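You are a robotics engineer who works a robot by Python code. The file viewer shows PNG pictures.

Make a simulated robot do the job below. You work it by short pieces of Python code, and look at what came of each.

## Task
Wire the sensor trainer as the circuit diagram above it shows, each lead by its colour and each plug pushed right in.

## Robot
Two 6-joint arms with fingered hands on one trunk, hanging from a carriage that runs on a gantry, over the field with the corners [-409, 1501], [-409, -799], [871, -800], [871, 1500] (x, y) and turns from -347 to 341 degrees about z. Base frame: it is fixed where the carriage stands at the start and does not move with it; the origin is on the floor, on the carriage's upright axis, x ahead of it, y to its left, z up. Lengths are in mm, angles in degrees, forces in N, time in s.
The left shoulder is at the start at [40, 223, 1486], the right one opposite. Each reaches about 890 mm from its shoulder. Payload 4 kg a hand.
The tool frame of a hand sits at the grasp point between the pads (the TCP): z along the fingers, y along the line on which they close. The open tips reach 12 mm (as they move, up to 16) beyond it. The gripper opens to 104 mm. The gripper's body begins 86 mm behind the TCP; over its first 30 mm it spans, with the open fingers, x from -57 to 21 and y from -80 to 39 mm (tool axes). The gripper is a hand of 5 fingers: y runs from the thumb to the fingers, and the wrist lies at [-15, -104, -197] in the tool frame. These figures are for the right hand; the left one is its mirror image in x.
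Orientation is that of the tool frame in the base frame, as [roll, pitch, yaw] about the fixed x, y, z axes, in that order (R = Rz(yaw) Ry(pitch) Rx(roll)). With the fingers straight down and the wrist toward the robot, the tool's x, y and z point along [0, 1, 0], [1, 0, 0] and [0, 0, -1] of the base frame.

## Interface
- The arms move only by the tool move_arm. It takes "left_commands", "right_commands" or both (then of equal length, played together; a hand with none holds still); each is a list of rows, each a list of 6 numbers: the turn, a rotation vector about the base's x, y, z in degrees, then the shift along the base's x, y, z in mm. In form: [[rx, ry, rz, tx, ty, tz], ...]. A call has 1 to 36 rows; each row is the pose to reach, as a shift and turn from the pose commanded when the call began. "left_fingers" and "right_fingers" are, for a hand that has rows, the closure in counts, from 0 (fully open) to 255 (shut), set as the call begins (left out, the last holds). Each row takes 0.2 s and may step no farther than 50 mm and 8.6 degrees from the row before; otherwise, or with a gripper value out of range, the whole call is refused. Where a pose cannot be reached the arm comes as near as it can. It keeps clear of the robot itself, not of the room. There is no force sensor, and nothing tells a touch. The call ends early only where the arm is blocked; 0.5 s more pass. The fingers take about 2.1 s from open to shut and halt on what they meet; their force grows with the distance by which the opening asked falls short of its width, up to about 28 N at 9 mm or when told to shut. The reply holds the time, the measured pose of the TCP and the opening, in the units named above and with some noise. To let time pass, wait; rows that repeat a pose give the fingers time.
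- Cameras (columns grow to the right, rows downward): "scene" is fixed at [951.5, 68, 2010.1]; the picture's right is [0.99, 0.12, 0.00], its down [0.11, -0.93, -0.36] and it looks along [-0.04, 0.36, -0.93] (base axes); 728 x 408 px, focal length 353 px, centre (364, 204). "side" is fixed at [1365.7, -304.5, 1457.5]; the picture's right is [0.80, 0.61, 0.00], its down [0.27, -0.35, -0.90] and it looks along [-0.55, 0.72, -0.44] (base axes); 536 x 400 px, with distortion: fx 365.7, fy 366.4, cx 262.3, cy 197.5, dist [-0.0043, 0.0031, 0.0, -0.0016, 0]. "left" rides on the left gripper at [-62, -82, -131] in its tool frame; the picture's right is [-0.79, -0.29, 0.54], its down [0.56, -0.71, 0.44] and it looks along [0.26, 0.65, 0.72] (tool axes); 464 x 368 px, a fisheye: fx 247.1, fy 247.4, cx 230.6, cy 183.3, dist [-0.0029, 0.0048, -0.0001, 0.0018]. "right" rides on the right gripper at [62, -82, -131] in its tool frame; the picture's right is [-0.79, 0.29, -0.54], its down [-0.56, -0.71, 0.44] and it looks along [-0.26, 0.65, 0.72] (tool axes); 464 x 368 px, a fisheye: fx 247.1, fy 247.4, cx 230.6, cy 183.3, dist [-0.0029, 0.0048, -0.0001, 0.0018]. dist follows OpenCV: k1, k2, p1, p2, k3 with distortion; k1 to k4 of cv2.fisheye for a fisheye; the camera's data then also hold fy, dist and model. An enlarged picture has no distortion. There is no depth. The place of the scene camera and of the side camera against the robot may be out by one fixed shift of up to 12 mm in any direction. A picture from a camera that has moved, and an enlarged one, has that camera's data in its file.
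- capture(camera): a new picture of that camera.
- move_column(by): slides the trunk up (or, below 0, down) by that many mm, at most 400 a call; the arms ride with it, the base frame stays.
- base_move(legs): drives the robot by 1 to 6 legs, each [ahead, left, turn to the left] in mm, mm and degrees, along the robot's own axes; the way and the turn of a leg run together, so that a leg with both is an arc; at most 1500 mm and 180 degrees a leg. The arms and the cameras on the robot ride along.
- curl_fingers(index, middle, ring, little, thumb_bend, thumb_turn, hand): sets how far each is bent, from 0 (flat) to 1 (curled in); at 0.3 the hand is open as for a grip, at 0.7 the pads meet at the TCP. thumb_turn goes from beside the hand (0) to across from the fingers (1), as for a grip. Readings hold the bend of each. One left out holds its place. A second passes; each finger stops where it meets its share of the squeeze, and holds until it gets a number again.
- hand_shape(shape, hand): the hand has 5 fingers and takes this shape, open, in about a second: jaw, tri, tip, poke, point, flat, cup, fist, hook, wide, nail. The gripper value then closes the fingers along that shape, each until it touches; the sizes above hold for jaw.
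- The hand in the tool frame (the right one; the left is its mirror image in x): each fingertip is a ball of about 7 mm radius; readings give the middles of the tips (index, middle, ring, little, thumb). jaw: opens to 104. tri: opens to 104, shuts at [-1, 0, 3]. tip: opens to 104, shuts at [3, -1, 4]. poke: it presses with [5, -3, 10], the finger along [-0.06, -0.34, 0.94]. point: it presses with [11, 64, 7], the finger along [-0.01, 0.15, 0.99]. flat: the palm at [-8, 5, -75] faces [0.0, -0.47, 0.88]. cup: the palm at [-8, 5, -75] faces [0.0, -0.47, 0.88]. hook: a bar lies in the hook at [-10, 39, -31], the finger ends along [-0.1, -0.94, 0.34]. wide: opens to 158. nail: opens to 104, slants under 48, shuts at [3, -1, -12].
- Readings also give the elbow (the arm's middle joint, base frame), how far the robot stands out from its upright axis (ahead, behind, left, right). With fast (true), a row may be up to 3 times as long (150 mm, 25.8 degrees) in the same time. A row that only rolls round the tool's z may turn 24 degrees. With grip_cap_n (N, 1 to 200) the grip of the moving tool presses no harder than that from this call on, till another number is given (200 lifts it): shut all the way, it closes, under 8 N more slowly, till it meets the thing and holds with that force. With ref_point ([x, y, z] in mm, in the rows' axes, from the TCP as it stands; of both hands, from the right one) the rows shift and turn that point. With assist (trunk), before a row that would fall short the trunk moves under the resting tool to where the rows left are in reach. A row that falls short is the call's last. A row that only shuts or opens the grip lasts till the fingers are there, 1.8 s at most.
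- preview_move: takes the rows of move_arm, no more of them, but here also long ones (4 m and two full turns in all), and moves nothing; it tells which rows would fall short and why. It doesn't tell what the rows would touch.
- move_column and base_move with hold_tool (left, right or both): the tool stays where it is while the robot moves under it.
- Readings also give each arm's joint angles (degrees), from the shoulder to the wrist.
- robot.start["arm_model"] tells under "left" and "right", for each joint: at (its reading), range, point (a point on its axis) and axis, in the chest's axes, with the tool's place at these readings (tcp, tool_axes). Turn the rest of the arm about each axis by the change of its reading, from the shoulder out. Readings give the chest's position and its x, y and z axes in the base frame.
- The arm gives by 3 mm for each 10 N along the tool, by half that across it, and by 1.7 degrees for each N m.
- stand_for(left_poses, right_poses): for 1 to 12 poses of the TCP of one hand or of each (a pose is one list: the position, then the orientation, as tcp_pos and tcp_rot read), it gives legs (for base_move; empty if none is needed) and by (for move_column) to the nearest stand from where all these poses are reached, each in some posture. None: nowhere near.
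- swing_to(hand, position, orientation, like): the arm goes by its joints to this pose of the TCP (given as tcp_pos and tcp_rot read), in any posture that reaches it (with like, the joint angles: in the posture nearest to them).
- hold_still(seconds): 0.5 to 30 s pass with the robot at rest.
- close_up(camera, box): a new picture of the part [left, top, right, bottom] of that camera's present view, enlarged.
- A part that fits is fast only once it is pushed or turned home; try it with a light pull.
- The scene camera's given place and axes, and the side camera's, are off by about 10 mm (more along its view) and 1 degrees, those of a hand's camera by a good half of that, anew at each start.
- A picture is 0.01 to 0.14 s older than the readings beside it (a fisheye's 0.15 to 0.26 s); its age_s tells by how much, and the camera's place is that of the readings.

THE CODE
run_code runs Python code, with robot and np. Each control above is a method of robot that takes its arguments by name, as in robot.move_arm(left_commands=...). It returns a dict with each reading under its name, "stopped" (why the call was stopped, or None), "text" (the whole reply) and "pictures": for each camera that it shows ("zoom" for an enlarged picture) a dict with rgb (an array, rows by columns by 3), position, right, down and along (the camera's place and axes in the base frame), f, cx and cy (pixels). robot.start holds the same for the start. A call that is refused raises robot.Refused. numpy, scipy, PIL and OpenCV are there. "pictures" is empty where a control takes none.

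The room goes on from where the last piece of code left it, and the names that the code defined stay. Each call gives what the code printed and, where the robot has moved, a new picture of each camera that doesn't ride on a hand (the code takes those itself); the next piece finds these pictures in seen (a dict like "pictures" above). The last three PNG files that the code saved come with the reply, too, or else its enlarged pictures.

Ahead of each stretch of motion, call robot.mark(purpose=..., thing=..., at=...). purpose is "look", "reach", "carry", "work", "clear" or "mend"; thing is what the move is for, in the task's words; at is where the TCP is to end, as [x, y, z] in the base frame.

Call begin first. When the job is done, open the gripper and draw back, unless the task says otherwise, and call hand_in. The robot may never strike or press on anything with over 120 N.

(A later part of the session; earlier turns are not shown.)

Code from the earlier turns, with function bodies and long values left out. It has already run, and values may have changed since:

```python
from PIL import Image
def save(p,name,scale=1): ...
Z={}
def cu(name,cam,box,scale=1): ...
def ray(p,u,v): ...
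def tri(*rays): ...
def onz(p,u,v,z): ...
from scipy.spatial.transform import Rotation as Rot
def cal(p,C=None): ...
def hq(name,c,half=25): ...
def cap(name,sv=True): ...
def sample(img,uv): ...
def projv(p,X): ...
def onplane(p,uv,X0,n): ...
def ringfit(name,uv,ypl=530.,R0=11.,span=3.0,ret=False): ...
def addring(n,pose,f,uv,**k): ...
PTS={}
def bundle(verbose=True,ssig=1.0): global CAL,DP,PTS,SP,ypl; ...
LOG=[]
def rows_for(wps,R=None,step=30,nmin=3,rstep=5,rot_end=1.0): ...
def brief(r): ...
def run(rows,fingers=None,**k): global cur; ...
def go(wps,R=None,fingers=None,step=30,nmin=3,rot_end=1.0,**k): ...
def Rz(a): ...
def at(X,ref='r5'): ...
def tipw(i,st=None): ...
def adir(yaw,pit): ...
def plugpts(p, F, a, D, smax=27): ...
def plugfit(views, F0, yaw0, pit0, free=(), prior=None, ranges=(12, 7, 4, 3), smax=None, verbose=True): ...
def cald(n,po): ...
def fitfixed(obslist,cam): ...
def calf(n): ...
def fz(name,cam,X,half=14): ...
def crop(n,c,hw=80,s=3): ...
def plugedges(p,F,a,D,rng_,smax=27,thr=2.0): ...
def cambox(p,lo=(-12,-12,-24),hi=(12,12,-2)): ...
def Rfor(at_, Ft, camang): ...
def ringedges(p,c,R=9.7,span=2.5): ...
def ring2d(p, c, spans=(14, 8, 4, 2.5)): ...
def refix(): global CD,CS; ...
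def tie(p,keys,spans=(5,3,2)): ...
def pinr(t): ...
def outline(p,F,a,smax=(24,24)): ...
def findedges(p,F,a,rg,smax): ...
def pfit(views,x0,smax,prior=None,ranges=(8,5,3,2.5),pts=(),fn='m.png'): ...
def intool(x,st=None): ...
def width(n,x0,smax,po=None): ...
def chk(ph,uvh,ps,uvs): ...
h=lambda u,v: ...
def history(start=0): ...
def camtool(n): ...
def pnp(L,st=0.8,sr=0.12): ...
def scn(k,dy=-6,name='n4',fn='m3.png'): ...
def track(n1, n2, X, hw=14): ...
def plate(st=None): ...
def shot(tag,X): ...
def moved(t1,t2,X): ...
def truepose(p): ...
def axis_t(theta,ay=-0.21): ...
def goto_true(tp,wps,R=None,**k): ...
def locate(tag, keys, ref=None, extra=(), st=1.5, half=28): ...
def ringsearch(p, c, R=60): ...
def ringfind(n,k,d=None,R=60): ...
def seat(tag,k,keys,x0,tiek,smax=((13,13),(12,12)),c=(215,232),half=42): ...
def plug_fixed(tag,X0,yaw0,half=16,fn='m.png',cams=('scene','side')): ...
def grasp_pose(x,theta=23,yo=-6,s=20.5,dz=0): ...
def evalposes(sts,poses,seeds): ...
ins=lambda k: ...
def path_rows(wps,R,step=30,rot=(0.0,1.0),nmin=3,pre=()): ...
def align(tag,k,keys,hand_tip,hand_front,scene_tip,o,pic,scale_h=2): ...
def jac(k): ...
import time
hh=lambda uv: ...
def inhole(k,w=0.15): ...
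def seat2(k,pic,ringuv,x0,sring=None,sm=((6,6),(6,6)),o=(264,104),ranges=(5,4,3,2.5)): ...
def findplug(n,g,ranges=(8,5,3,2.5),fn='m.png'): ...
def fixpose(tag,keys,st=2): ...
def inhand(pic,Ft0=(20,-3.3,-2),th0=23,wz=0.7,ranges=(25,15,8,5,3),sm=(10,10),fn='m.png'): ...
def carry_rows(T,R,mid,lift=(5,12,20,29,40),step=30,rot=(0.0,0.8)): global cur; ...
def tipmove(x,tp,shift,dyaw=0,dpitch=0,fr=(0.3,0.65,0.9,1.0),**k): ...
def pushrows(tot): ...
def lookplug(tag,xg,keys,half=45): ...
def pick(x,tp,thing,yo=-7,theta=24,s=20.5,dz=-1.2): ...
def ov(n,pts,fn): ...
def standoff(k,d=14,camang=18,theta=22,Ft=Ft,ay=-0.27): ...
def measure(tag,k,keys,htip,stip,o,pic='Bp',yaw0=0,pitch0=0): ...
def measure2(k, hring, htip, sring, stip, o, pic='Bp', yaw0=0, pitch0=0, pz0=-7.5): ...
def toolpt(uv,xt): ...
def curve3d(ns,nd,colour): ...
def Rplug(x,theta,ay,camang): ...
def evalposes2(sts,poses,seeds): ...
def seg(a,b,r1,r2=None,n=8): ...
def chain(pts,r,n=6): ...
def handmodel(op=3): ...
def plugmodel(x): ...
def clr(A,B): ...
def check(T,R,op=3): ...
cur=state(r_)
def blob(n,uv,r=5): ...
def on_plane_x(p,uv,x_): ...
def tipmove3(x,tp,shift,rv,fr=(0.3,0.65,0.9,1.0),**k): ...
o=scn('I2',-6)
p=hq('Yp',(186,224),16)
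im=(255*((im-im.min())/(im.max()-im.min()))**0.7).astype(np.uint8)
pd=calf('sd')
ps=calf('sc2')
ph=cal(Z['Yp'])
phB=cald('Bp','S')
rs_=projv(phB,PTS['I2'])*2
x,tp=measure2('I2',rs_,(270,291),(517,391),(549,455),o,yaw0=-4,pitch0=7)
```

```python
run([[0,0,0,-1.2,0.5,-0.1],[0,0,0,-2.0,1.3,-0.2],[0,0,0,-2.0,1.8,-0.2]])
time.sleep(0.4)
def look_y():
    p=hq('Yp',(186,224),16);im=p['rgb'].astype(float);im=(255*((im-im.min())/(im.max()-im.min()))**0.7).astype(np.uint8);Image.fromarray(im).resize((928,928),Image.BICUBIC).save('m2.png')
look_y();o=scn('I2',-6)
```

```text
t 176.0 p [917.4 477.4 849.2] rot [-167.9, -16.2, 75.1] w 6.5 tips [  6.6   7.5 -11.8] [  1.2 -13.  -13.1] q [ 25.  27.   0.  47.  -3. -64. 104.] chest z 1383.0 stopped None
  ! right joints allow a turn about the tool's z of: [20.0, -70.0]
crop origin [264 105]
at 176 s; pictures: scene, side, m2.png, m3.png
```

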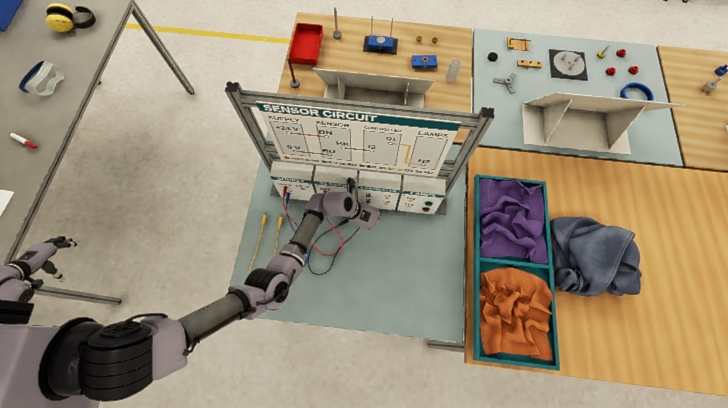

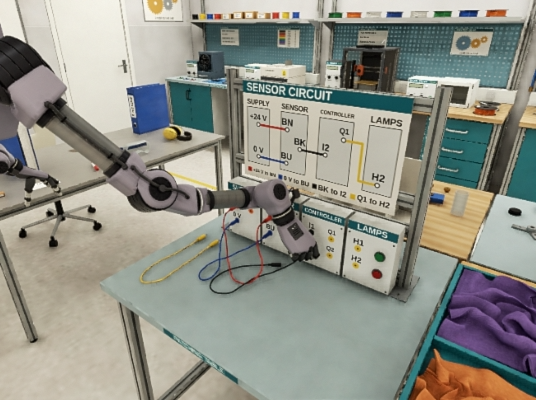

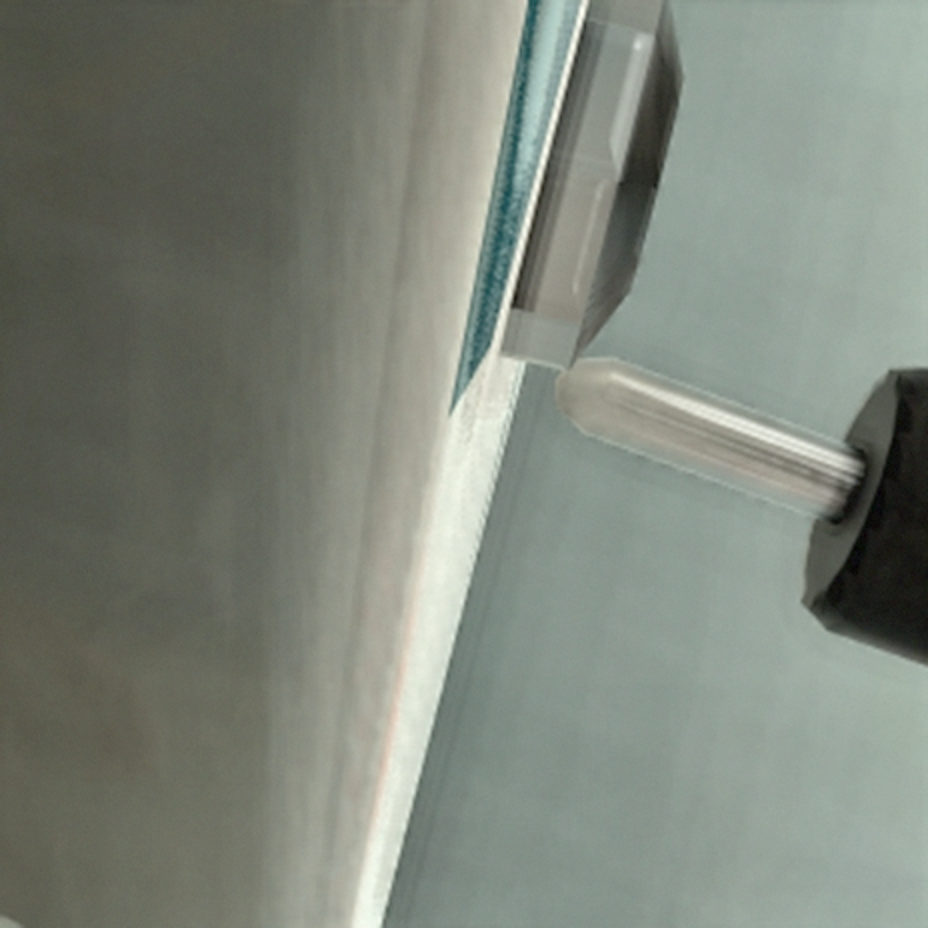

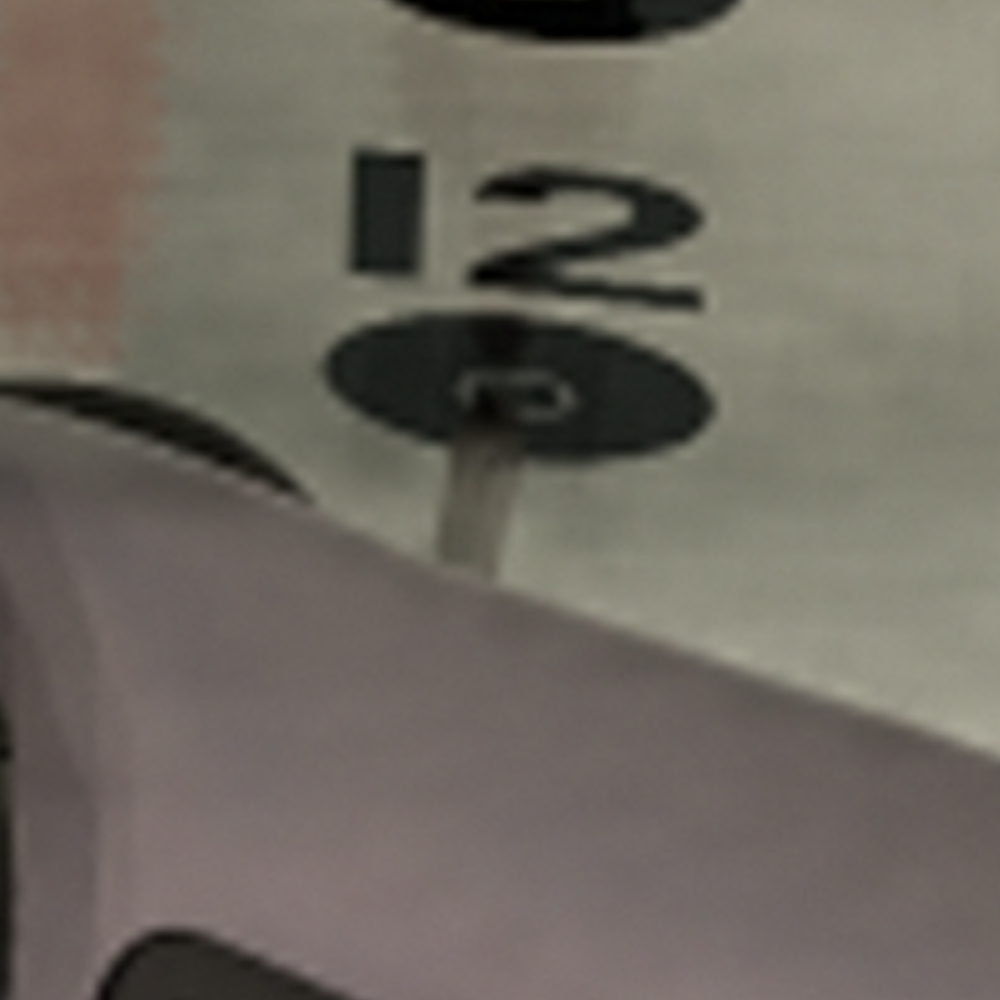

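```python
print(len(LOG))
np.set_printoptions(suppress=True,linewidth=200)
for i in range(len(LOG)-45,len(LOG)):
    rows,s1=LOG[i];s0=LOG[i-1][1];c=np.array(rows[-1]);d=s1['p']-s0['p']
    dr=Rot.from_matrix(s1['R']@s0['R'].T).as_rotvec(degrees=True)
    print(i,len(rows),'cmd',c.round(1),'got',d.round(1),'err',(d-c[3:]).round(1),'rerr',(dr-c[:3]).round(1),'dq',(s1['q']-s0['q']).round(1))
```

```text
84
39 4 cmd [ 0.   0.   0.  -0.3  7.5  1.8] got [1.4 4.  1.8] err [ 1.7 -3.5  0. ] rerr [-0.1 -0.1 -0.1] dq [ 1.2  0.2  0.  -1.7  0.3  0.2  0.2]
40 4 cmd [  0.    0.    0.    1.8 -11.   -3.8] got [-0.4 -0.5 -0.9] err [-2.2 10.5  2.9] rerr [0.5 0.2 0.4] dq [-1.3  0.   0.   1.6  0.   0.3 -0.2]
41 1 cmd [0 0 0 0 0 0] got [ 1.2 -1.1  0.2] err [ 1.2 -1.1  0.2] rerr [ 0.   0.  -0.2] dq [-0.1  0.   0.   0.3 -0.1 -0.2  0. ]
42 12 cmd [ -5.1  -1.1   1.5 203.8 -58.3 -32.7] got [202.4 -58.8 -31.6] err [-1.4 -0.5  1.1] rerr [-0. -0.  0.] dq [-15.7  24.8   0.   13.6  24.9   1.4  -7. ]
43 5 cmd [  0.1  -0.1  -0.    0.4  -1.4 -28.3] got [  0.7  -0.2 -28.5] err [ 0.3  1.2 -0.2] rerr [0.  0.1 0.1] dq [ 0.  -1.1  0.  -4.9 -1.3  4.5  2. ]
44 1 cmd [0 0 0 0 0 0] got [-0.3  0.7  1.2] err [-0.3  0.7  1.2] rerr [0. 0. 0.] dq [0.1 0.  0.  0.  0.  0.1 0. ]
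45 2 cmd [0. 0. 0. 0. 0. 2.] got [ 1.3 -2.  -0.3] err [ 1.3 -2.  -2.3] rerr [0. 0. 0.] dq [-0.3 -0.1  0.   0.4 -0.1 -0.2  0. ]
46 18 cmd [  -1.9    0.9   -1.8 -204.4   28.1  108.7] got [-205.6   26.9  108. ] err [-1.2 -1.2 -0.7] rerr [-0. -0. -0.] dq [ 16.3 -24.9   0.    1.2 -23.7 -19.   -6.5]
47 4 cmd [-0.6  0.  -3.2  3.   7.6  1.1] got [1.6 9.5 3.7] err [-1.4  1.9  2.6] rerr [ 0.3 -0.  -0.1] dq [ 2.7  0.5  0.  -3.7  0.6 -1.7  3.3]
48 4 cmd [ 0.   0.   0.  -0.8  6.6 -0.3] got [-0.3  5.8 -2.1] err [ 0.5 -0.8 -1.8] rerr [-0.2  0.1  0.3] dq [ 0.8  0.2  0.  -1.5  0.3  0.4  0.5]
49 8 cmd [ 0.   0.   0.  -1.6 22.5  5. ] got [-0.1 14.7  1.1] err [ 1.5 -7.8 -3.9] rerr [-0.4 -0.2 -0.4] dq [ 3.5  0.9  0.  -5.   1.2  0.7  1.2]
50 4 cmd [  0.    0.    0.    1.5 -11.   -3.5] got [-0.3 -1.3 -1.8] err [-1.8  9.7  1.7] rerr [0.4 0.2 0.3] dq [-1.2 -0.4  0.   1.6 -0.4  0.1 -0.3]
51 1 cmd [0 0 0 0 0 0] got [ 0.1 -0.5  0.5] err [ 0.1 -0.5  0.5] rerr [0. 0. 0.] dq [-0.1  0.   0.   0.2 -0.1 -0.1  0. ]
52 14 cmd [  2.4  -0.9   7.3 265.9 -26.3 -83.9] got [265.2 -29.  -81.1] err [-0.7 -2.7  2.8] rerr [-0.   0.1 -0.3] dq [-19.3  32.6   0.    4.4  31.3  21.9  -2.8]
53 5 cmd [  0.1  -0.1  -0.5  -0.3   1.  -30.5] got [  0.6   2.6 -28.8] err [0.9 1.6 1.7] rerr [0.  0.  0.4] dq [ 1.3 -2.   0.  -6.7 -2.7  5.2  1.9]
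54 4 cmd [0.  0.  0.  0.  0.  1.4] got [-1.1  1.9 -2.1] err [-1.1  1.9 -3.5] rerr [ 0.1 -0.   0. ] dq [ 0.  -0.1  0.  -0.1 -0.2  0.2  0.2]
55 15 cmd [  -2.2   -0.7   -6.6 -125.9   -3.   112.4] got [-124.1   -5.   113.4] err [ 1.8 -2.   1. ] rerr [-0.1 -0.1 -0.5] dq [  8.3 -13.6   0.   15.9 -14.8 -28.3  -4.8]
56 4 cmd [-0.3  0.   2.  -2.6  8.6 -0.9] got [-2.2  8.4 -2.4] err [ 0.4 -0.2 -1.5] rerr [-0.  -0.1  0.1] dq [ 0.6 -0.1  0.  -1.2  0.2  1.7 -1.5]
57 3 cmd [0.  0.  0.  0.6 3.3 1. ] got [-0.5  2.4  2.6] err [-1.1 -0.9  1.6] rerr [0. 0. 0.] dq [ 0.6  0.   0.  -0.4 -0.1 -0.1 -0.2]
58 4 cmd [ 0.   0.   0.   1.3  5.8 -0.2] got [2.8 3.7 0.1] err [ 1.5 -2.1  0.3] rerr [-0.1  0.   0. ] dq [ 0.7  0.4  0.  -1.3  0.4  0.6  0.1]
59 8 cmd [ 0.   0.   0.  -3.  22.5  4.2] got [-2.7 15.4 -0.3] err [ 0.3 -7.1 -4.5] rerr [-0.2 -0.1 -0.3] dq [ 3.7 -0.6  0.  -5.3 -0.7  1.2  0.4]
60 4 cmd [  0.    0.    0.    1.8 -11.   -3.2] got [-0.1 -0.5  0.3] err [-1.9 10.5  3.5] rerr [0.6 0.1 0.1] dq [-1.2  0.2  0.   1.6  0.2  0.   0.1]
61 1 cmd [0 0 0 0 0 0] got [ 2.  -0.5  0.3] err [ 2.  -0.5  0.3] rerr [-0.1  0.   0.2] dq [-0.2  0.   0.   0.3  0.1 -0.1 -0.2]
62 5 cmd [  0.   0.   0.  30. -58.  32.] got [ 28.1 -57.6  32.2] err [-1.9  0.4  0.2] rerr [ 0.1  0.1 -0.1] dq [-9.1  5.8  0.  18.6  5.1 -9.3 -3. ]
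63 12 cmd [  -0.1   25.1  -38.    39.8  -37.4 -112.2] got [  27.1  -46.8 -111.6] err [-12.7  -9.4   0.6] rerr [-2.3  0.2 -9.6] dq [  1.8   8.2   0.  -31.8  37.9  10.9  39. ]
64 5 cmd [ -0.1   0.   -0.2  -8.2  -2.2 -26.4] got [ -6.7   0.1 -24.3] err [1.5 2.3 2.1] rerr [-0.  -0.1 -0.2] dq [ 0.9 -2.   0.  -5.  -2.   4.1  0.2]
65 2 cmd [ 0.   0.   0.   0.   0.  -3.2] got [ 0.4 -0.4 -1.9] err [ 0.4 -0.4  1.3] rerr [-0.3 -0.5 -0. ] dq [ 0.2 -0.2  0.  -0.7 -0.5  0.3  0. ]
66 7 cmd [ -9.2 -10.4   1.9  10.9   8.   -1.2] got [ 7.4  7.4 -5. ] err [-3.5 -0.6 -3.8] rerr [0.1 0.4 0.3] dq [ 10.9  -5.4   0.  -20.5 -18.    2.8  -0.9]
67 4 cmd [0.  0.  0.  0.  0.  0.8] got [ 1.1  1.  -0.5] err [ 1.1  1.  -1.3] rerr [0. 0. 0.] dq [ 0.5  0.1  0.  -0.9  0.   0.5  0. ]
68 8 cmd [  5.  -12.8  15.2  49.5  34.4  -0.5] got [51.2 32.5  0.2] err [ 1.7 -1.9  0.7] rerr [ 0.   0.4 -0. ] dq [  0.3   0.    0.   -8.1 -16.4  18.6  -1.8]
69 1 cmd [0 0 0 0 0 0] got [0. 0. 0.] err [0. 0. 0.] rerr [ 0.1 -0.1  0. ] dq [-0.1  0.   0.   0.1  0.   0.   0. ]
70 4 cmd [  0.8  -0.8  11.4  -7.4 -11.4  -1.1] got [ -9.4 -10.4   0.9] err [-2.  1.  2.] rerr [ 0.4 -0.1 -0.3] dq [-11.8   0.6   0.   18.    0.3   0.6  -8.3]
71 4 cmd [ 0.   0.  -4.5 -7.3 -6.2 -0.6] got [-5.8 -7.  -0.7] err [ 1.5 -0.8 -0.1] rerr [-0.1  0.2  0. ] dq [ 0.6 -0.9  0.  -0.4  0.  -3.1  3.8]
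72 4 cmd [ 0  0  0  2  2 36] got [ 1.3  3.  35.6] err [-0.7  1.  -0.4] rerr [-0.1 -0.1  0.1] dq [-2.3  1.5  0.  10.   2.2 -7.1 -3.6]
73 7 cmd [ -0.8   0.9 -10.5  -7.3   0.4 -37.2] got [ -6.4   1.1 -35. ] err [0.9 0.7 2.2] rerr [0.2 0.1 0.1] dq [  9.7  -2.7   0.  -20.2  -1.5   3.5  11. ]
74 4 cmd [0.  0.  0.  0.  0.  0.8] got [-1.   0.8 -2.4] err [-1.   0.8 -3.2] rerr [ 0.   0.1 -0.1] dq [0.  0.  0.  0.  0.  0.1 0. ]
75 12 cmd [-0.   0.  11.2 66.9  0.1  1.8] got [66.  -0.8  2. ] err [-0.9 -0.9  0.2] rerr [-0.3 -0.3 -0. ] dq [ -1.1   6.2   0.   -2.9   2.2  11.9 -11.2]
76 1 cmd [0 0 0 0 0 0] got [0.  0.  0.1] err [0.  0.  0.1] rerr [-0.1 -0.  -0. ] dq [ 0.   0.   0.   0.1  0.  -0.1  0. ]
77 4 cmd [ 0  0  0  0  0 36] got [-0.6  0.3 38.4] err [-0.6  0.3  2.4] rerr [ 0.1 -0.1  0.2] dq [-5.1  1.9  0.  14.8  4.  -9.6 -3.7]
78 5 cmd [  0.7  -0.7 -20.7 -37.3 -15.5 -16.1] got [-37.2 -16.3 -17.5] err [ 0.1 -0.8 -1.4] rerr [ 0.2 -0.3 -0.4] dq [  7.2  -5.2   0.  -11.3  -2.6  -8.1  19.9]
79 4 cmd [ -0.3   0.3  -0.1  -1.5  -3.2 -22.8] got [  0.7  -2.2 -22.6] err [2.2 1.  0.2] rerr [ 0.3  0.2 -0.1] dq [ 3.3 -0.7  0.  -9.6 -1.1  6.1  2.1]
80 4 cmd [0.  0.  0.  0.  0.  1.4] got [-1.  -1.6 -0.5] err [-1.  -1.6 -1.9] rerr [-0.1  0.2  0.1] dq [-0.6  0.   0.   0.9  0.2 -0.5 -0.1]
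81 17 cmd [ 0.5  5.1 48.5 30.3 69.2 58.9] got [30.8 69.5 60.5] err [0.5 0.3 1.6] rerr [-0.1 -0.3  0.3] dq [-11.3   9.8   0.   26.4  14.1  14.4 -49.3]
82 4 cmd [-3.   4.   0.6 -0.8 10.  -7.6] got [-1.   8.5 -7.9] err [-0.2 -1.5 -0.3] rerr [-0.2  0.1  0. ] dq [ 6.2 -0.2  0.  -8.2  3.5  0.1 -5.4]
83 3 cmd [ 0.   0.   0.  -2.   1.8 -0.2] got [-3.6  2.4  2.5] err [-1.6  0.6  2.7] rerr [ 0.2 -0.1 -0.1] dq [ 0.2 -0.3  0.   0.2 -0.4 -0.3  0.2]
at 176 s; pictures: none, as the robot has not moved
```

```python
robot.mark(purpose='work',thing='black plug into socket I2',at=[float(v) for v in cur['p']+[0,17,0]])
run([[0,0,0,0.3,-0.4,-1.3],[0,0,0,0.3,0.0,-1.4],[0,0,0,0.3,1.2,-1.4],[0,0,0,0.4,2.5,-1.3],[0,0,0,0.5,3.7,-1.1]])
time.sleep(0.4)
look_y();o=scn('I2',-6)
```

```text
t 177.3 p [918.7 481.1 846.4] rot [-167.9, -16.2, 75.1] w 6.5 tips [  6.6   7.5 -11.8] [  1.2 -13.  -13.1] q [ 26.  27.   0.  46.  -4. -63. 104.] chest z 1383.0 stopped None
  ! right joints allow a turn about the tool's z of: [20.0, -70.0]
crop origin [264 105]
at 177 s; pictures: scene, side, m2.png, m3.png
```

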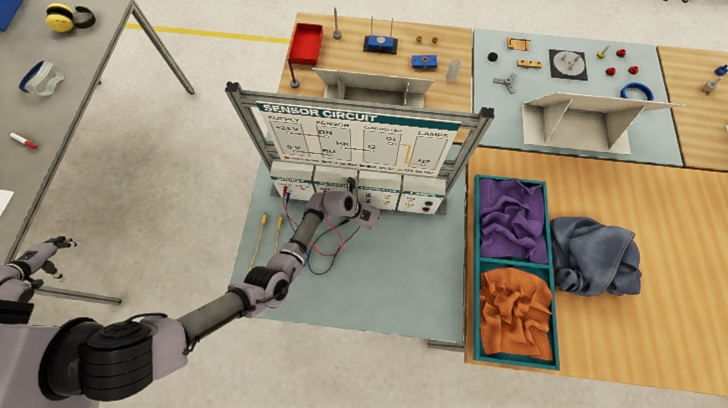

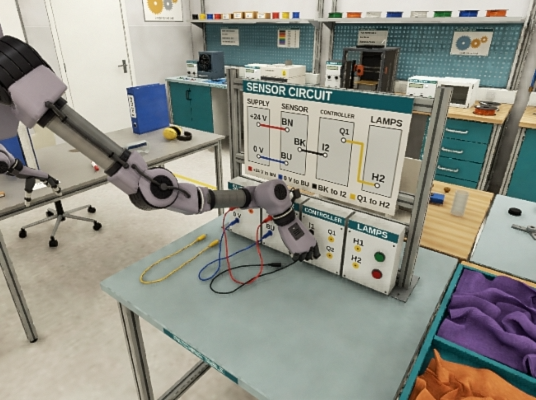

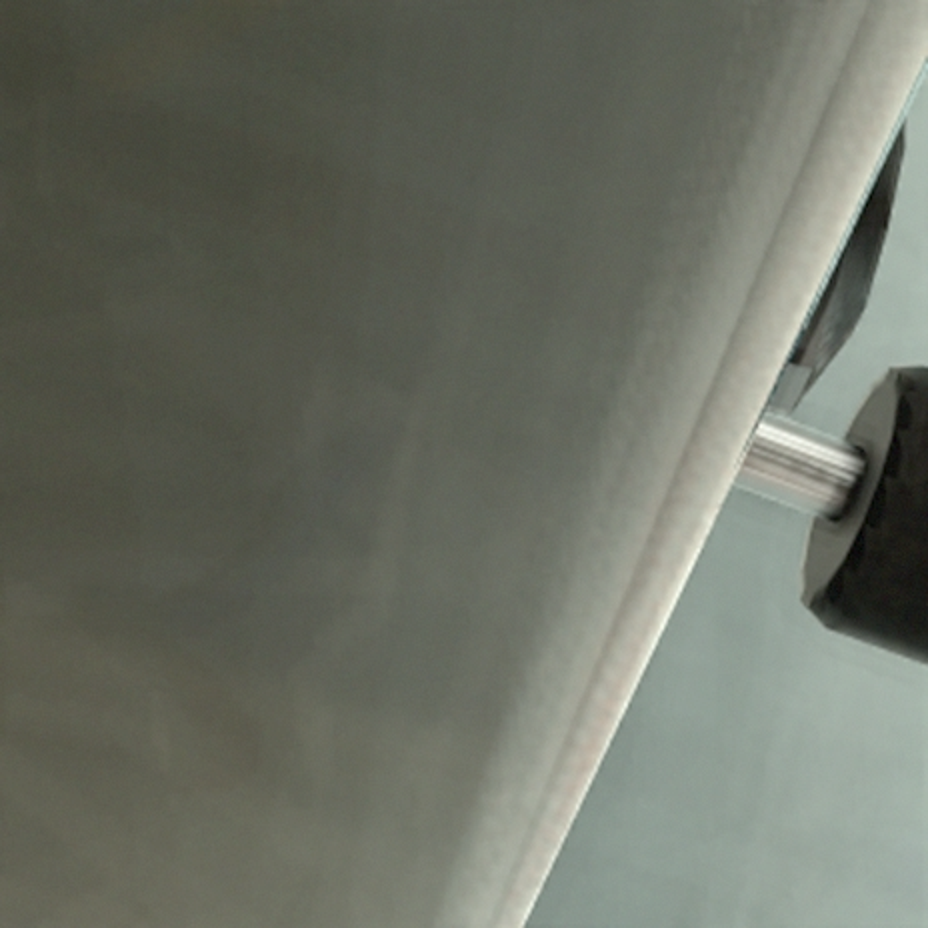

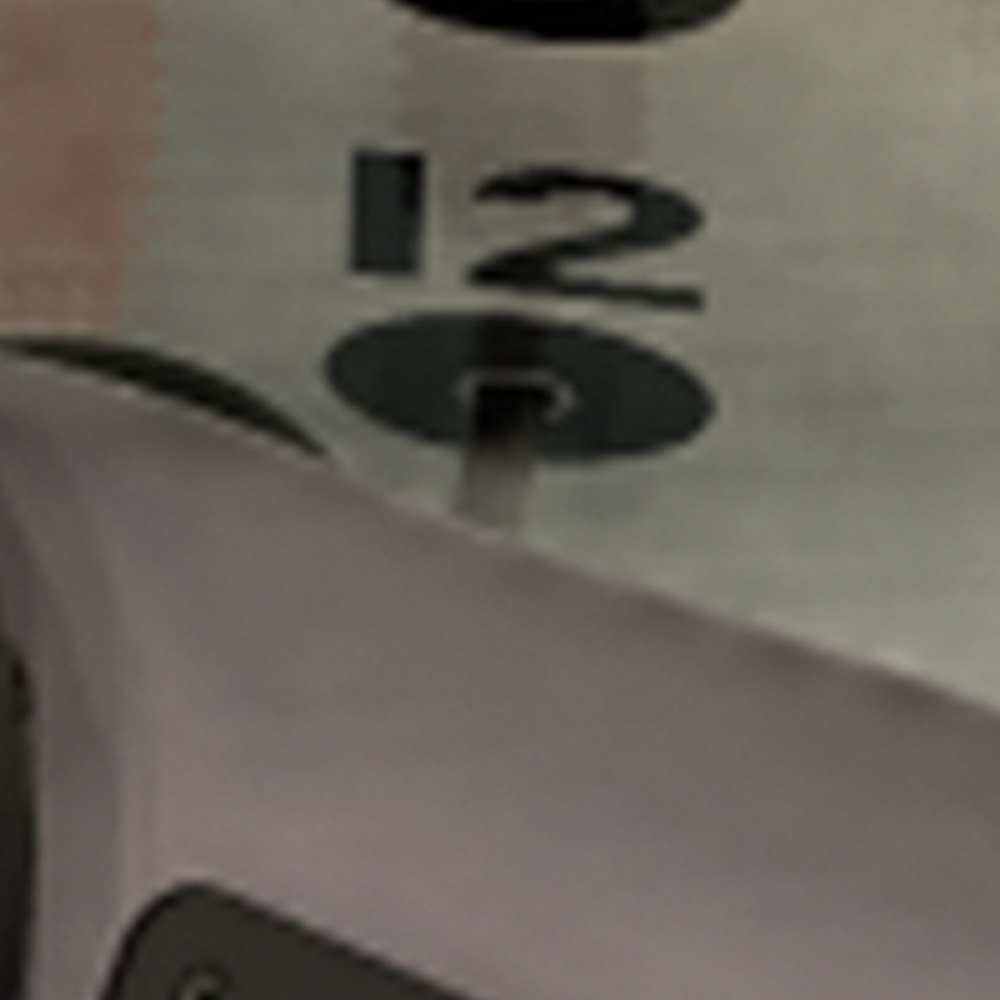

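```python
run([[0,0,0,0.3,1.2,0.5],[0,0,0,1.0,2.1,1.8],[0,0,0,1.8,2.8,3.2],[0,0,0,2.4,3.4,4.2]])
time.sleep(0.4)
hq('Yp',(215,232),34);save(Z['Yp'],'m2.png',2);o=scn('I2',-6)
Ft_,a_=inhand('Yp',Ft0=(20,-2,-1),th0=17,ranges=(12,8,5,3))
```

```text
t 178.7 p [920.3 483.2 849.4] rot [-168.0, -16.0, 75.1] w 5.8 tips [  6.6   7.5 -11.8] [ -0.4 -13.  -12.9] q [ 27.  27.   0.  45.  -4. -63. 103.] chest z 1383.0 stopped None
  ! right joints allow a turn about the tool's z of: [20.0, -70.0]
crop origin [264 105]
code45:30: RuntimeWarning: invalid value encountered in divide
  out=v[:,-12:].mean(1)-body;out/=np.linalg.norm(out,axis=1,keepdims=True)
F [1014.64, -2466.31, 749.3] yaw/pitch [78.0, 11.7] tip [1001.28, -2463.48, 752.12] [(0, 0, nan)]
in tool F [-2742.23, 692.73, -848.95] axis [0.006, -1.0, 0.002] theta 17.0 pinch [3.5, -487102.11, -9.5]
at 179 s; pictures: scene, side, m2.png, m3.png, m.png
```

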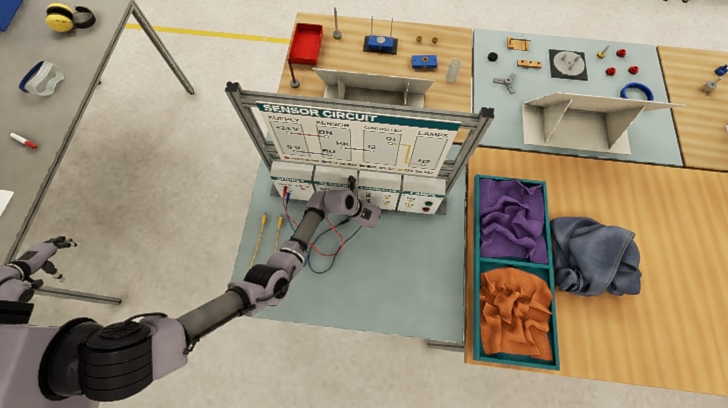

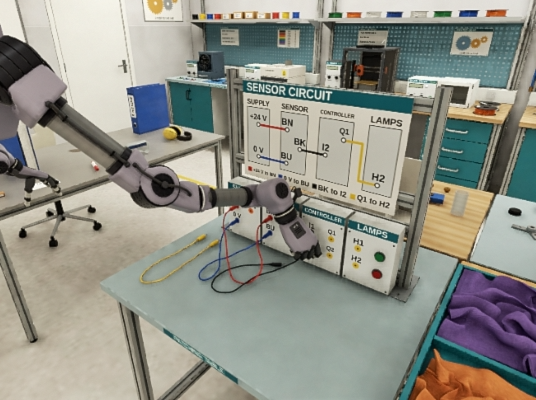

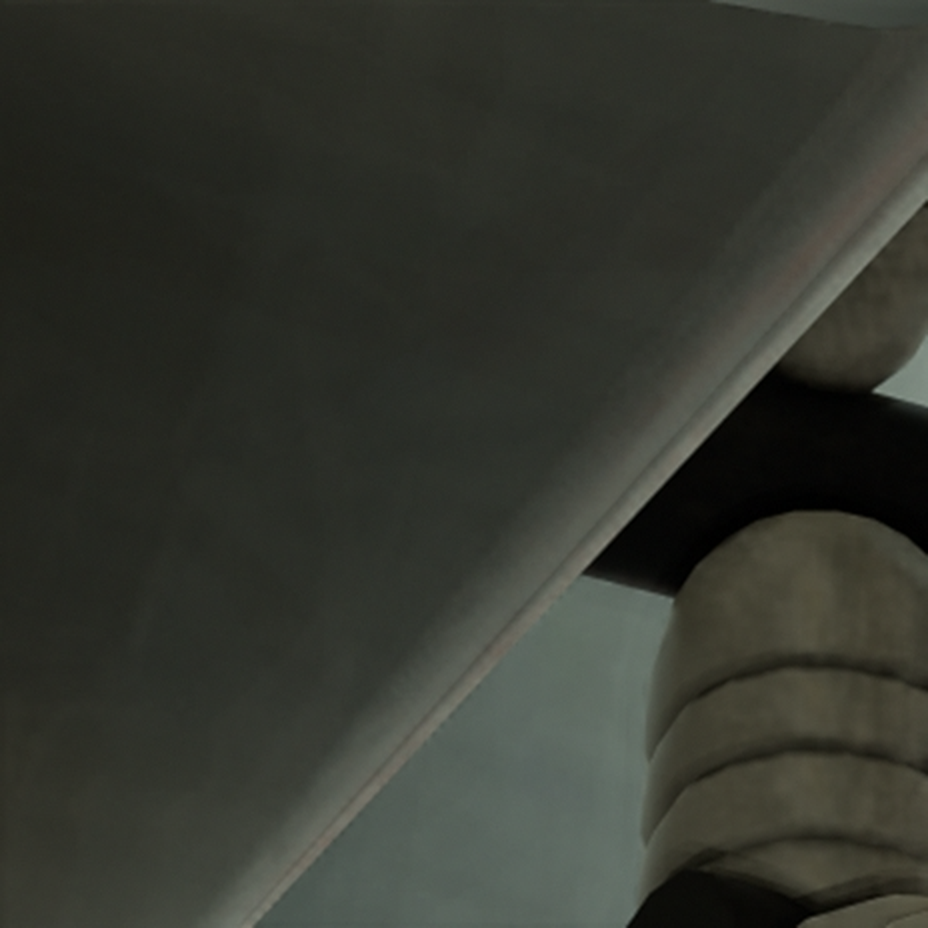

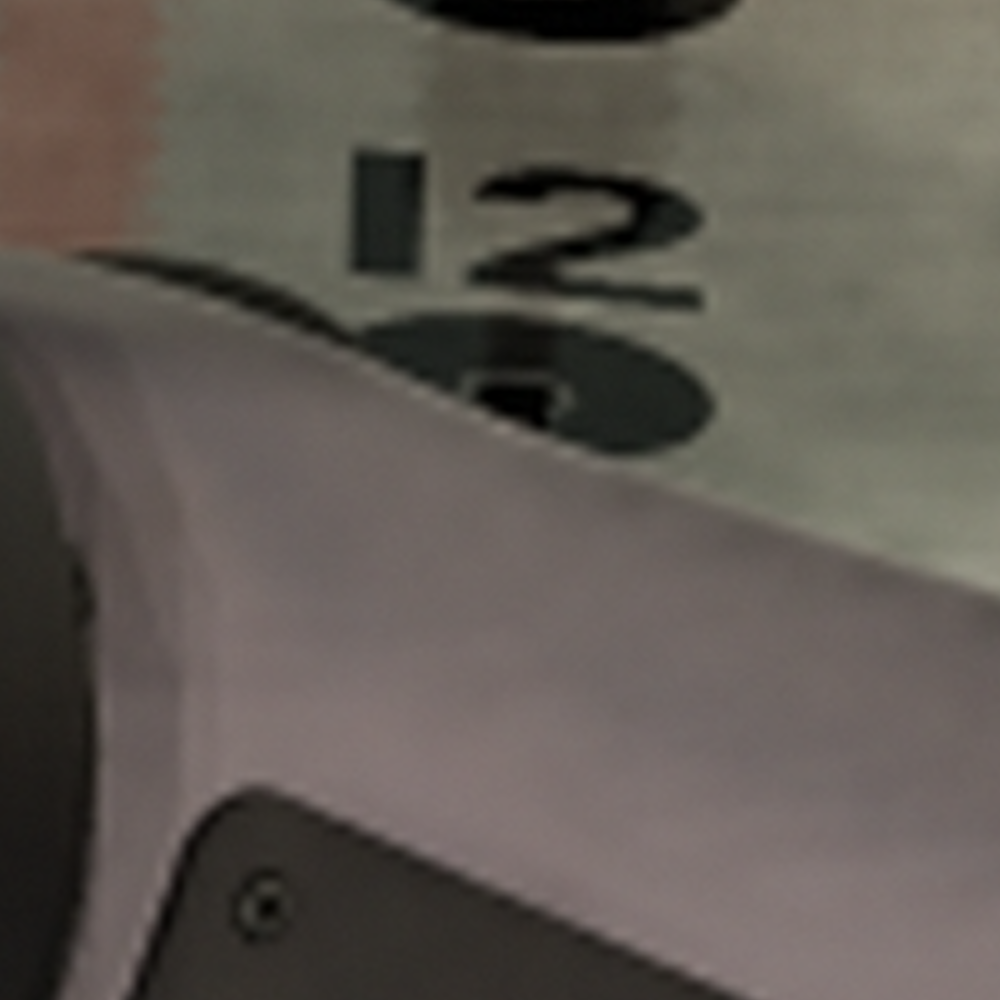

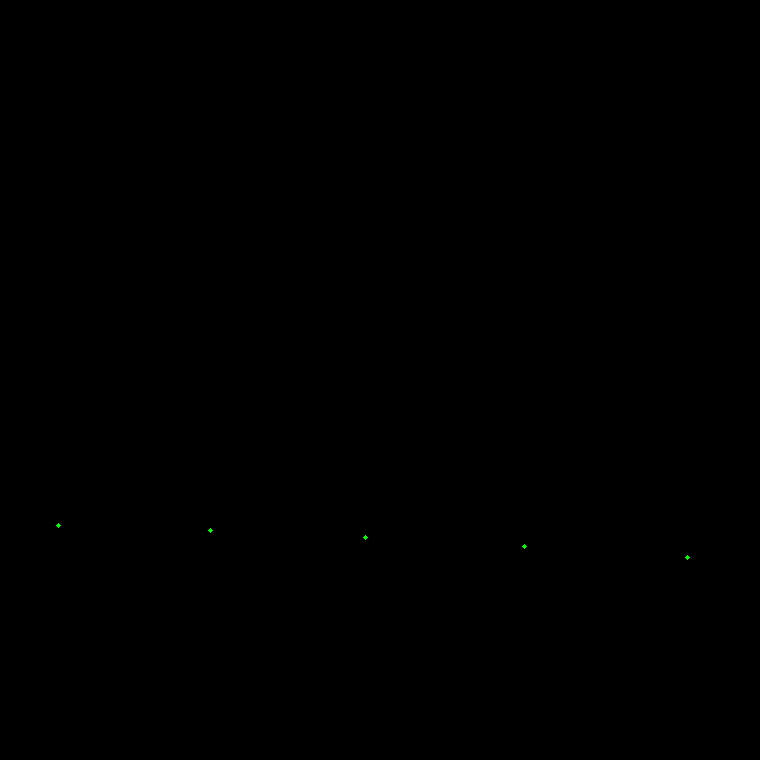

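```python
XP=plate();shot('p0',XP)
run(pushrows((-1.4,20.0,4.6)),fingers=255,grip_cap_n=24)
time.sleep(0.4)
shot('p1',XP);print('moved',moved('p0','p1',XP))
cap('b2');fz('sd','side',PTS['I2']+[-20,-10,60],50);save(Z['sd'],'sd.png',2)
```

```text
t 180.6 p [920.3 496.8 851.4] rot [-168.1, -15.6, 74.8] w 4.3 tips [  6.6   7.5 -11.8] [ -3.1 -10.8 -13.9] q [ 33.  26.   0.  37.  -6. -60. 103.] chest z 1384.7 stopped None
  ! right joints allow a turn about the tool's z of: [10.0, -70.0]
moved [-0.13 14.35  1.97]
at 181 s; pictures: scene, side, b2.png, sd.png
```

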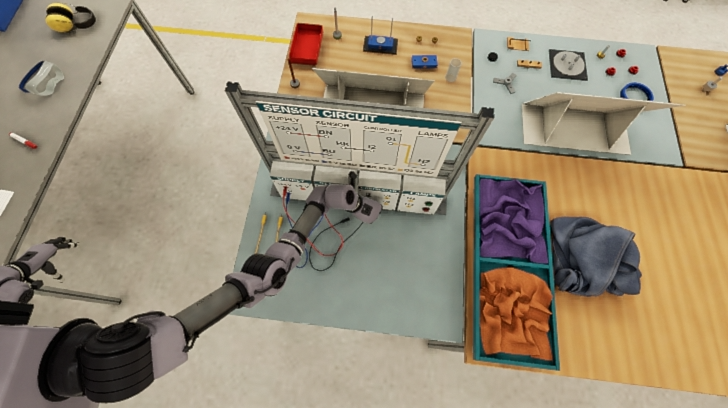

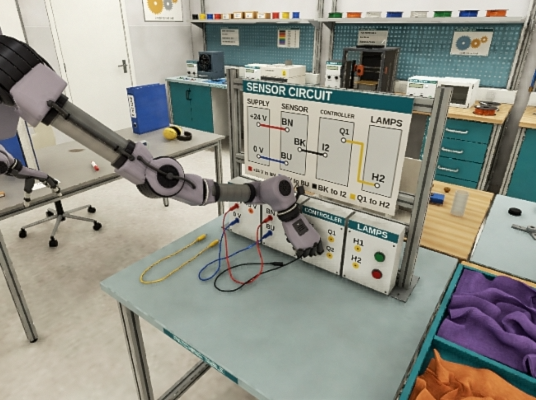

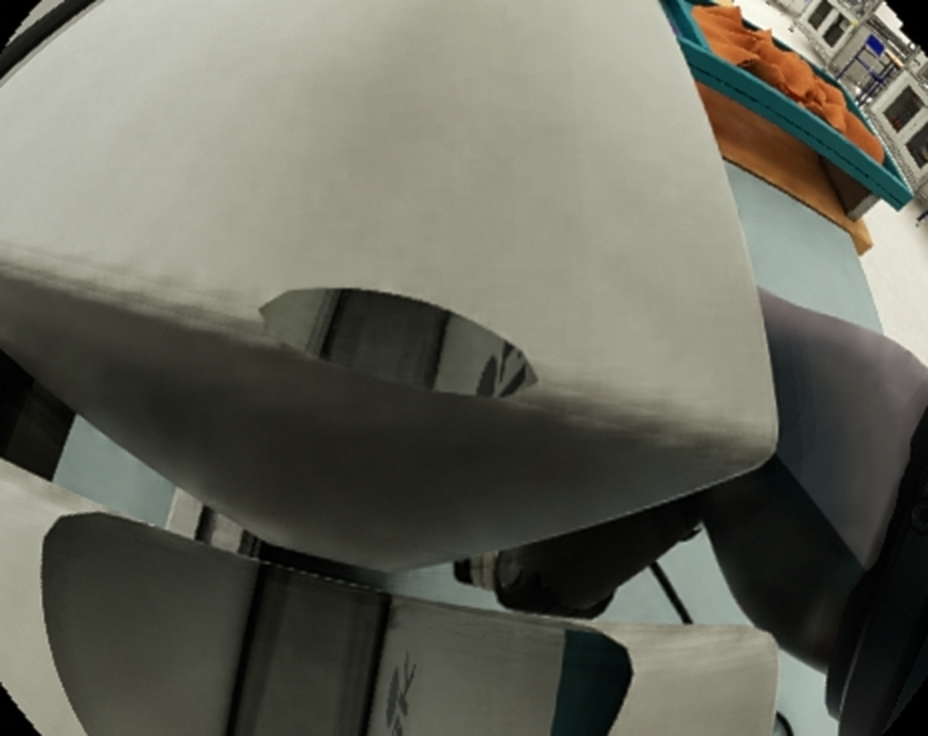

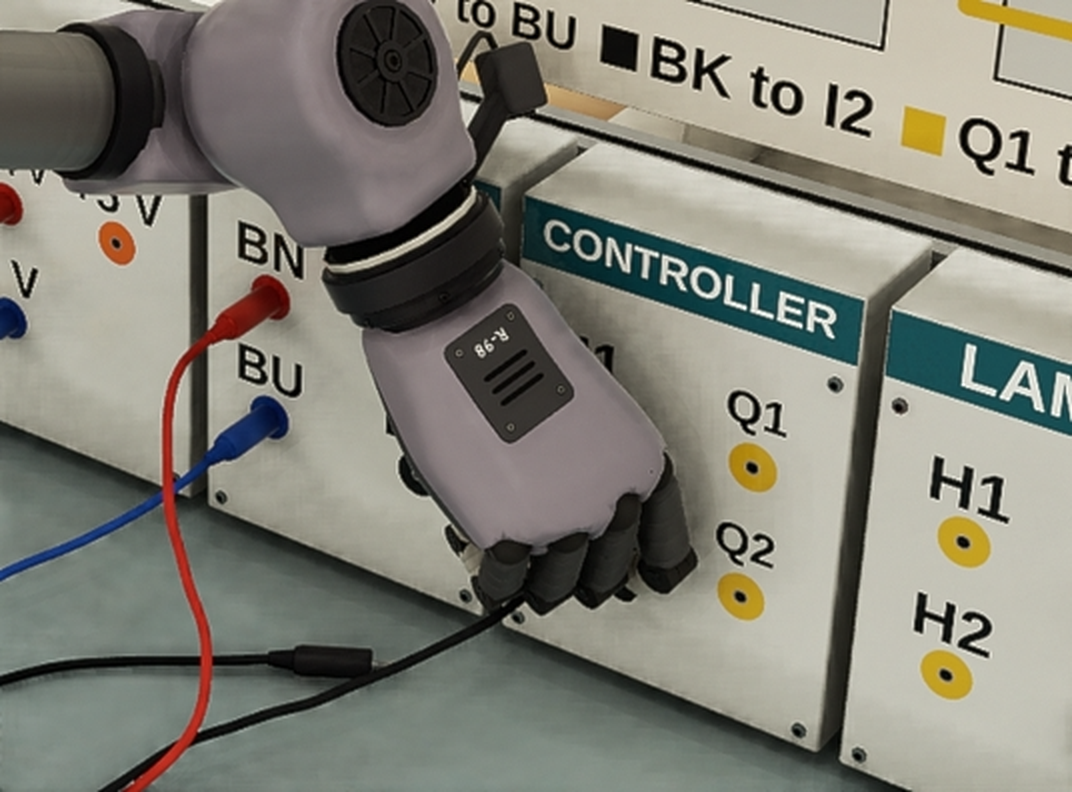

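```python
print(LOG[60][0],LOG[50][0])
run([[0,0,0,0.5,-3.5,-1.3],[0,0,0,1.0,-7,-2.6],[0,0,0,1.4,-9.6,-3.3],[0,0,0,1.5,-11,-3.5]])
time.sleep(0.4)
shot('p2',XP);print('moved',moved('p0','p2',XP))
```

```text
[[0, 0, 0, 0.5, -3, -1.0], [0, 0, 0, 1.1, -6.5, -2.1], [0, 0, 0, 1.5, -9, -2.8], [0, 0, 0, 1.8, -11, -3.2]] [[0, 0, 0, 0.5, -3, -1.1], [0, 0, 0, 1.0, -6.5, -2.3], [0, 0, 0, 1.3, -9, -3.1], [0, 0, 0, 1.5, -11, -3.5]]
t 182.6 p [920.9 495.3 851.7] rot [-167.8, -16.0, 75.2] w 3.9 tips [  7.3   6.9 -11.1] [  1.1 -12.4 -13.6] q [ 30.  26.   0.  40.  -5. -61. 103.] chest z 1385.3 stopped None
  ! right joints allow a turn about the tool's z of: [10.0, -70.0]
moved [ 0.09 10.59  1.41]
at 183 s; pictures: scene, side, 650_zoom.png, 651_zoom.png
```

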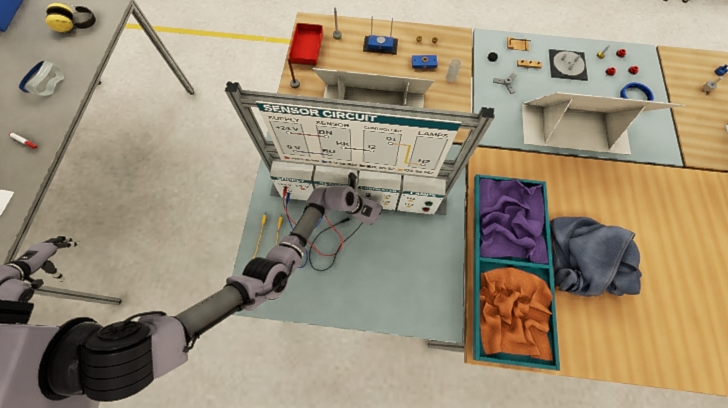

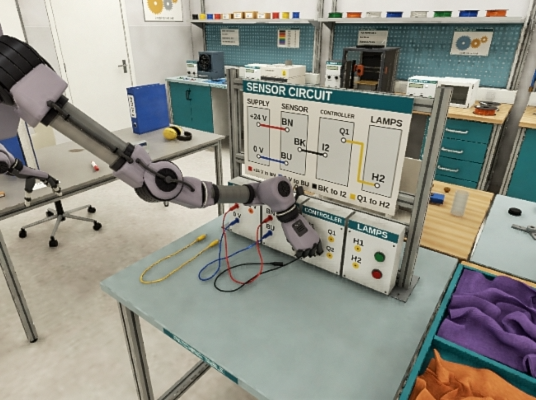

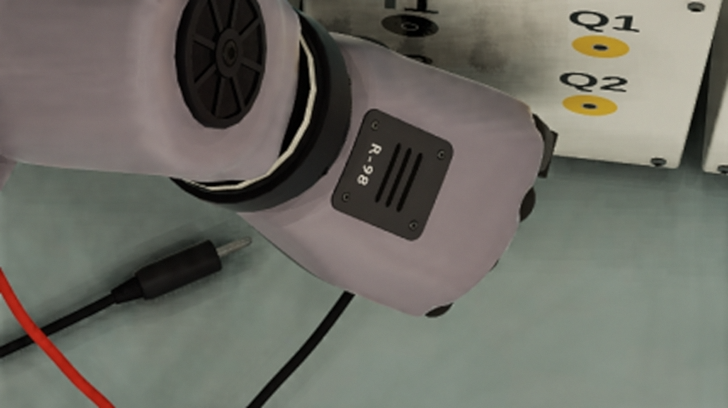

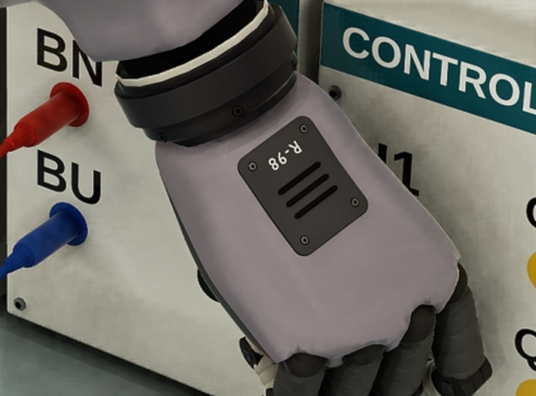

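```python
ps=calf('p2a');Fk=onz(ps,215,256,803.4);Nk=onz(ps,140,284,803.4);yw=np.degrees(np.arctan2(-(Fk-Nk)[0],(Fk-Nk)[1]));print(Fk,yw)
xK1=findplug('k1s',(Fk[0],Fk[1],yw))
cu('cs','scene',[290,205,390,280]);cu('cd','side',[200,215,320,305])
CR=curve3d('cs','cd','red');m=CR[(CR[:,0]>770)];m=m[np.argsort(m[:,1])];print(m[::max(1,len(m)//16)].round().tolist())
CK=curve3d('cs','cd','black');m=CK[(CK[:,0]>830)&(CK[:,1]<440)];m=m[np.argsort(m[:,1])];print(m[::max(1,len(m)//30)].round().tolist())
```

```text
[862.11 460.27 803.4 ] -61.936634924373564
F [862.16, 461.34, 803.4] yaw/pitch [-59.5, 0.0] tip [874.17, 468.43, 803.4] [(63, 51, 0.18)]
cs (408, 728, 3) 1922.2 494.6 -5.4
cd (396, 536, 3) 1608.2 277.7 -76.8
[[776.0, 307.0, 924.0], [801.0, 318.0, 799.0], [775.0, 321.0, 805.0], [856.0, 346.0, 916.0], [851.0, 363.0, 831.0], [844.0, 378.0, 839.0], [839.0, 386.0, 844.0], [829.0, 389.0, 864.0], [828.0, 391.0, 860.0], [815.0, 395.0, 901.0], [820.0, 398.0, 859.0], [809.0, 401.0, 895.0], [823.0, 405.0, 809.0], [816.0, 413.0, 797.0], [796.0, 421.0, 875.0], [788.0, 432.0, 875.0], [776.0, 455.0, 821.0]]
[[830.0, 267.0, 891.0], [836.0, 282.0, 890.0], [837.0, 295.0, 886.0], [840.0, 309.0, 882.0], [841.0, 317.0, 878.0], [832.0, 322.0, 810.0], [844.0, 326.0, 875.0], [845.0, 330.0, 873.0], [847.0, 334.0, 871.0], [848.0, 339.0, 869.0], [848.0, 342.0, 868.0], [850.0, 346.0, 866.0], [857.0, 355.0, 864.0], [882.0, 366.0, 920.0], [857.0, 370.0, 825.0], [887.0, 373.0, 913.0], [872.0, 376.0, 859.0], [866.0, 380.0, 829.0], [892.0, 383.0, 905.0], [875.0, 388.0, 832.0], [885.0, 392.0, 854.0], [897.0, 395.0, 896.0], [899.0, 398.0, 894.0], [891.0, 402.0, 850.0], [895.0, 407.0, 853.0], [915.0, 412.0, 924.0], [899.0, 416.0, 843.0], [838.0, 420.0, 875.0], [843.0, 424.0, 873.0], [912.0, 430.0, 868.0],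 [855.0, 436.0, 863.0]]
at 183 s; pictures: m.png, cs.png, cd.png
```

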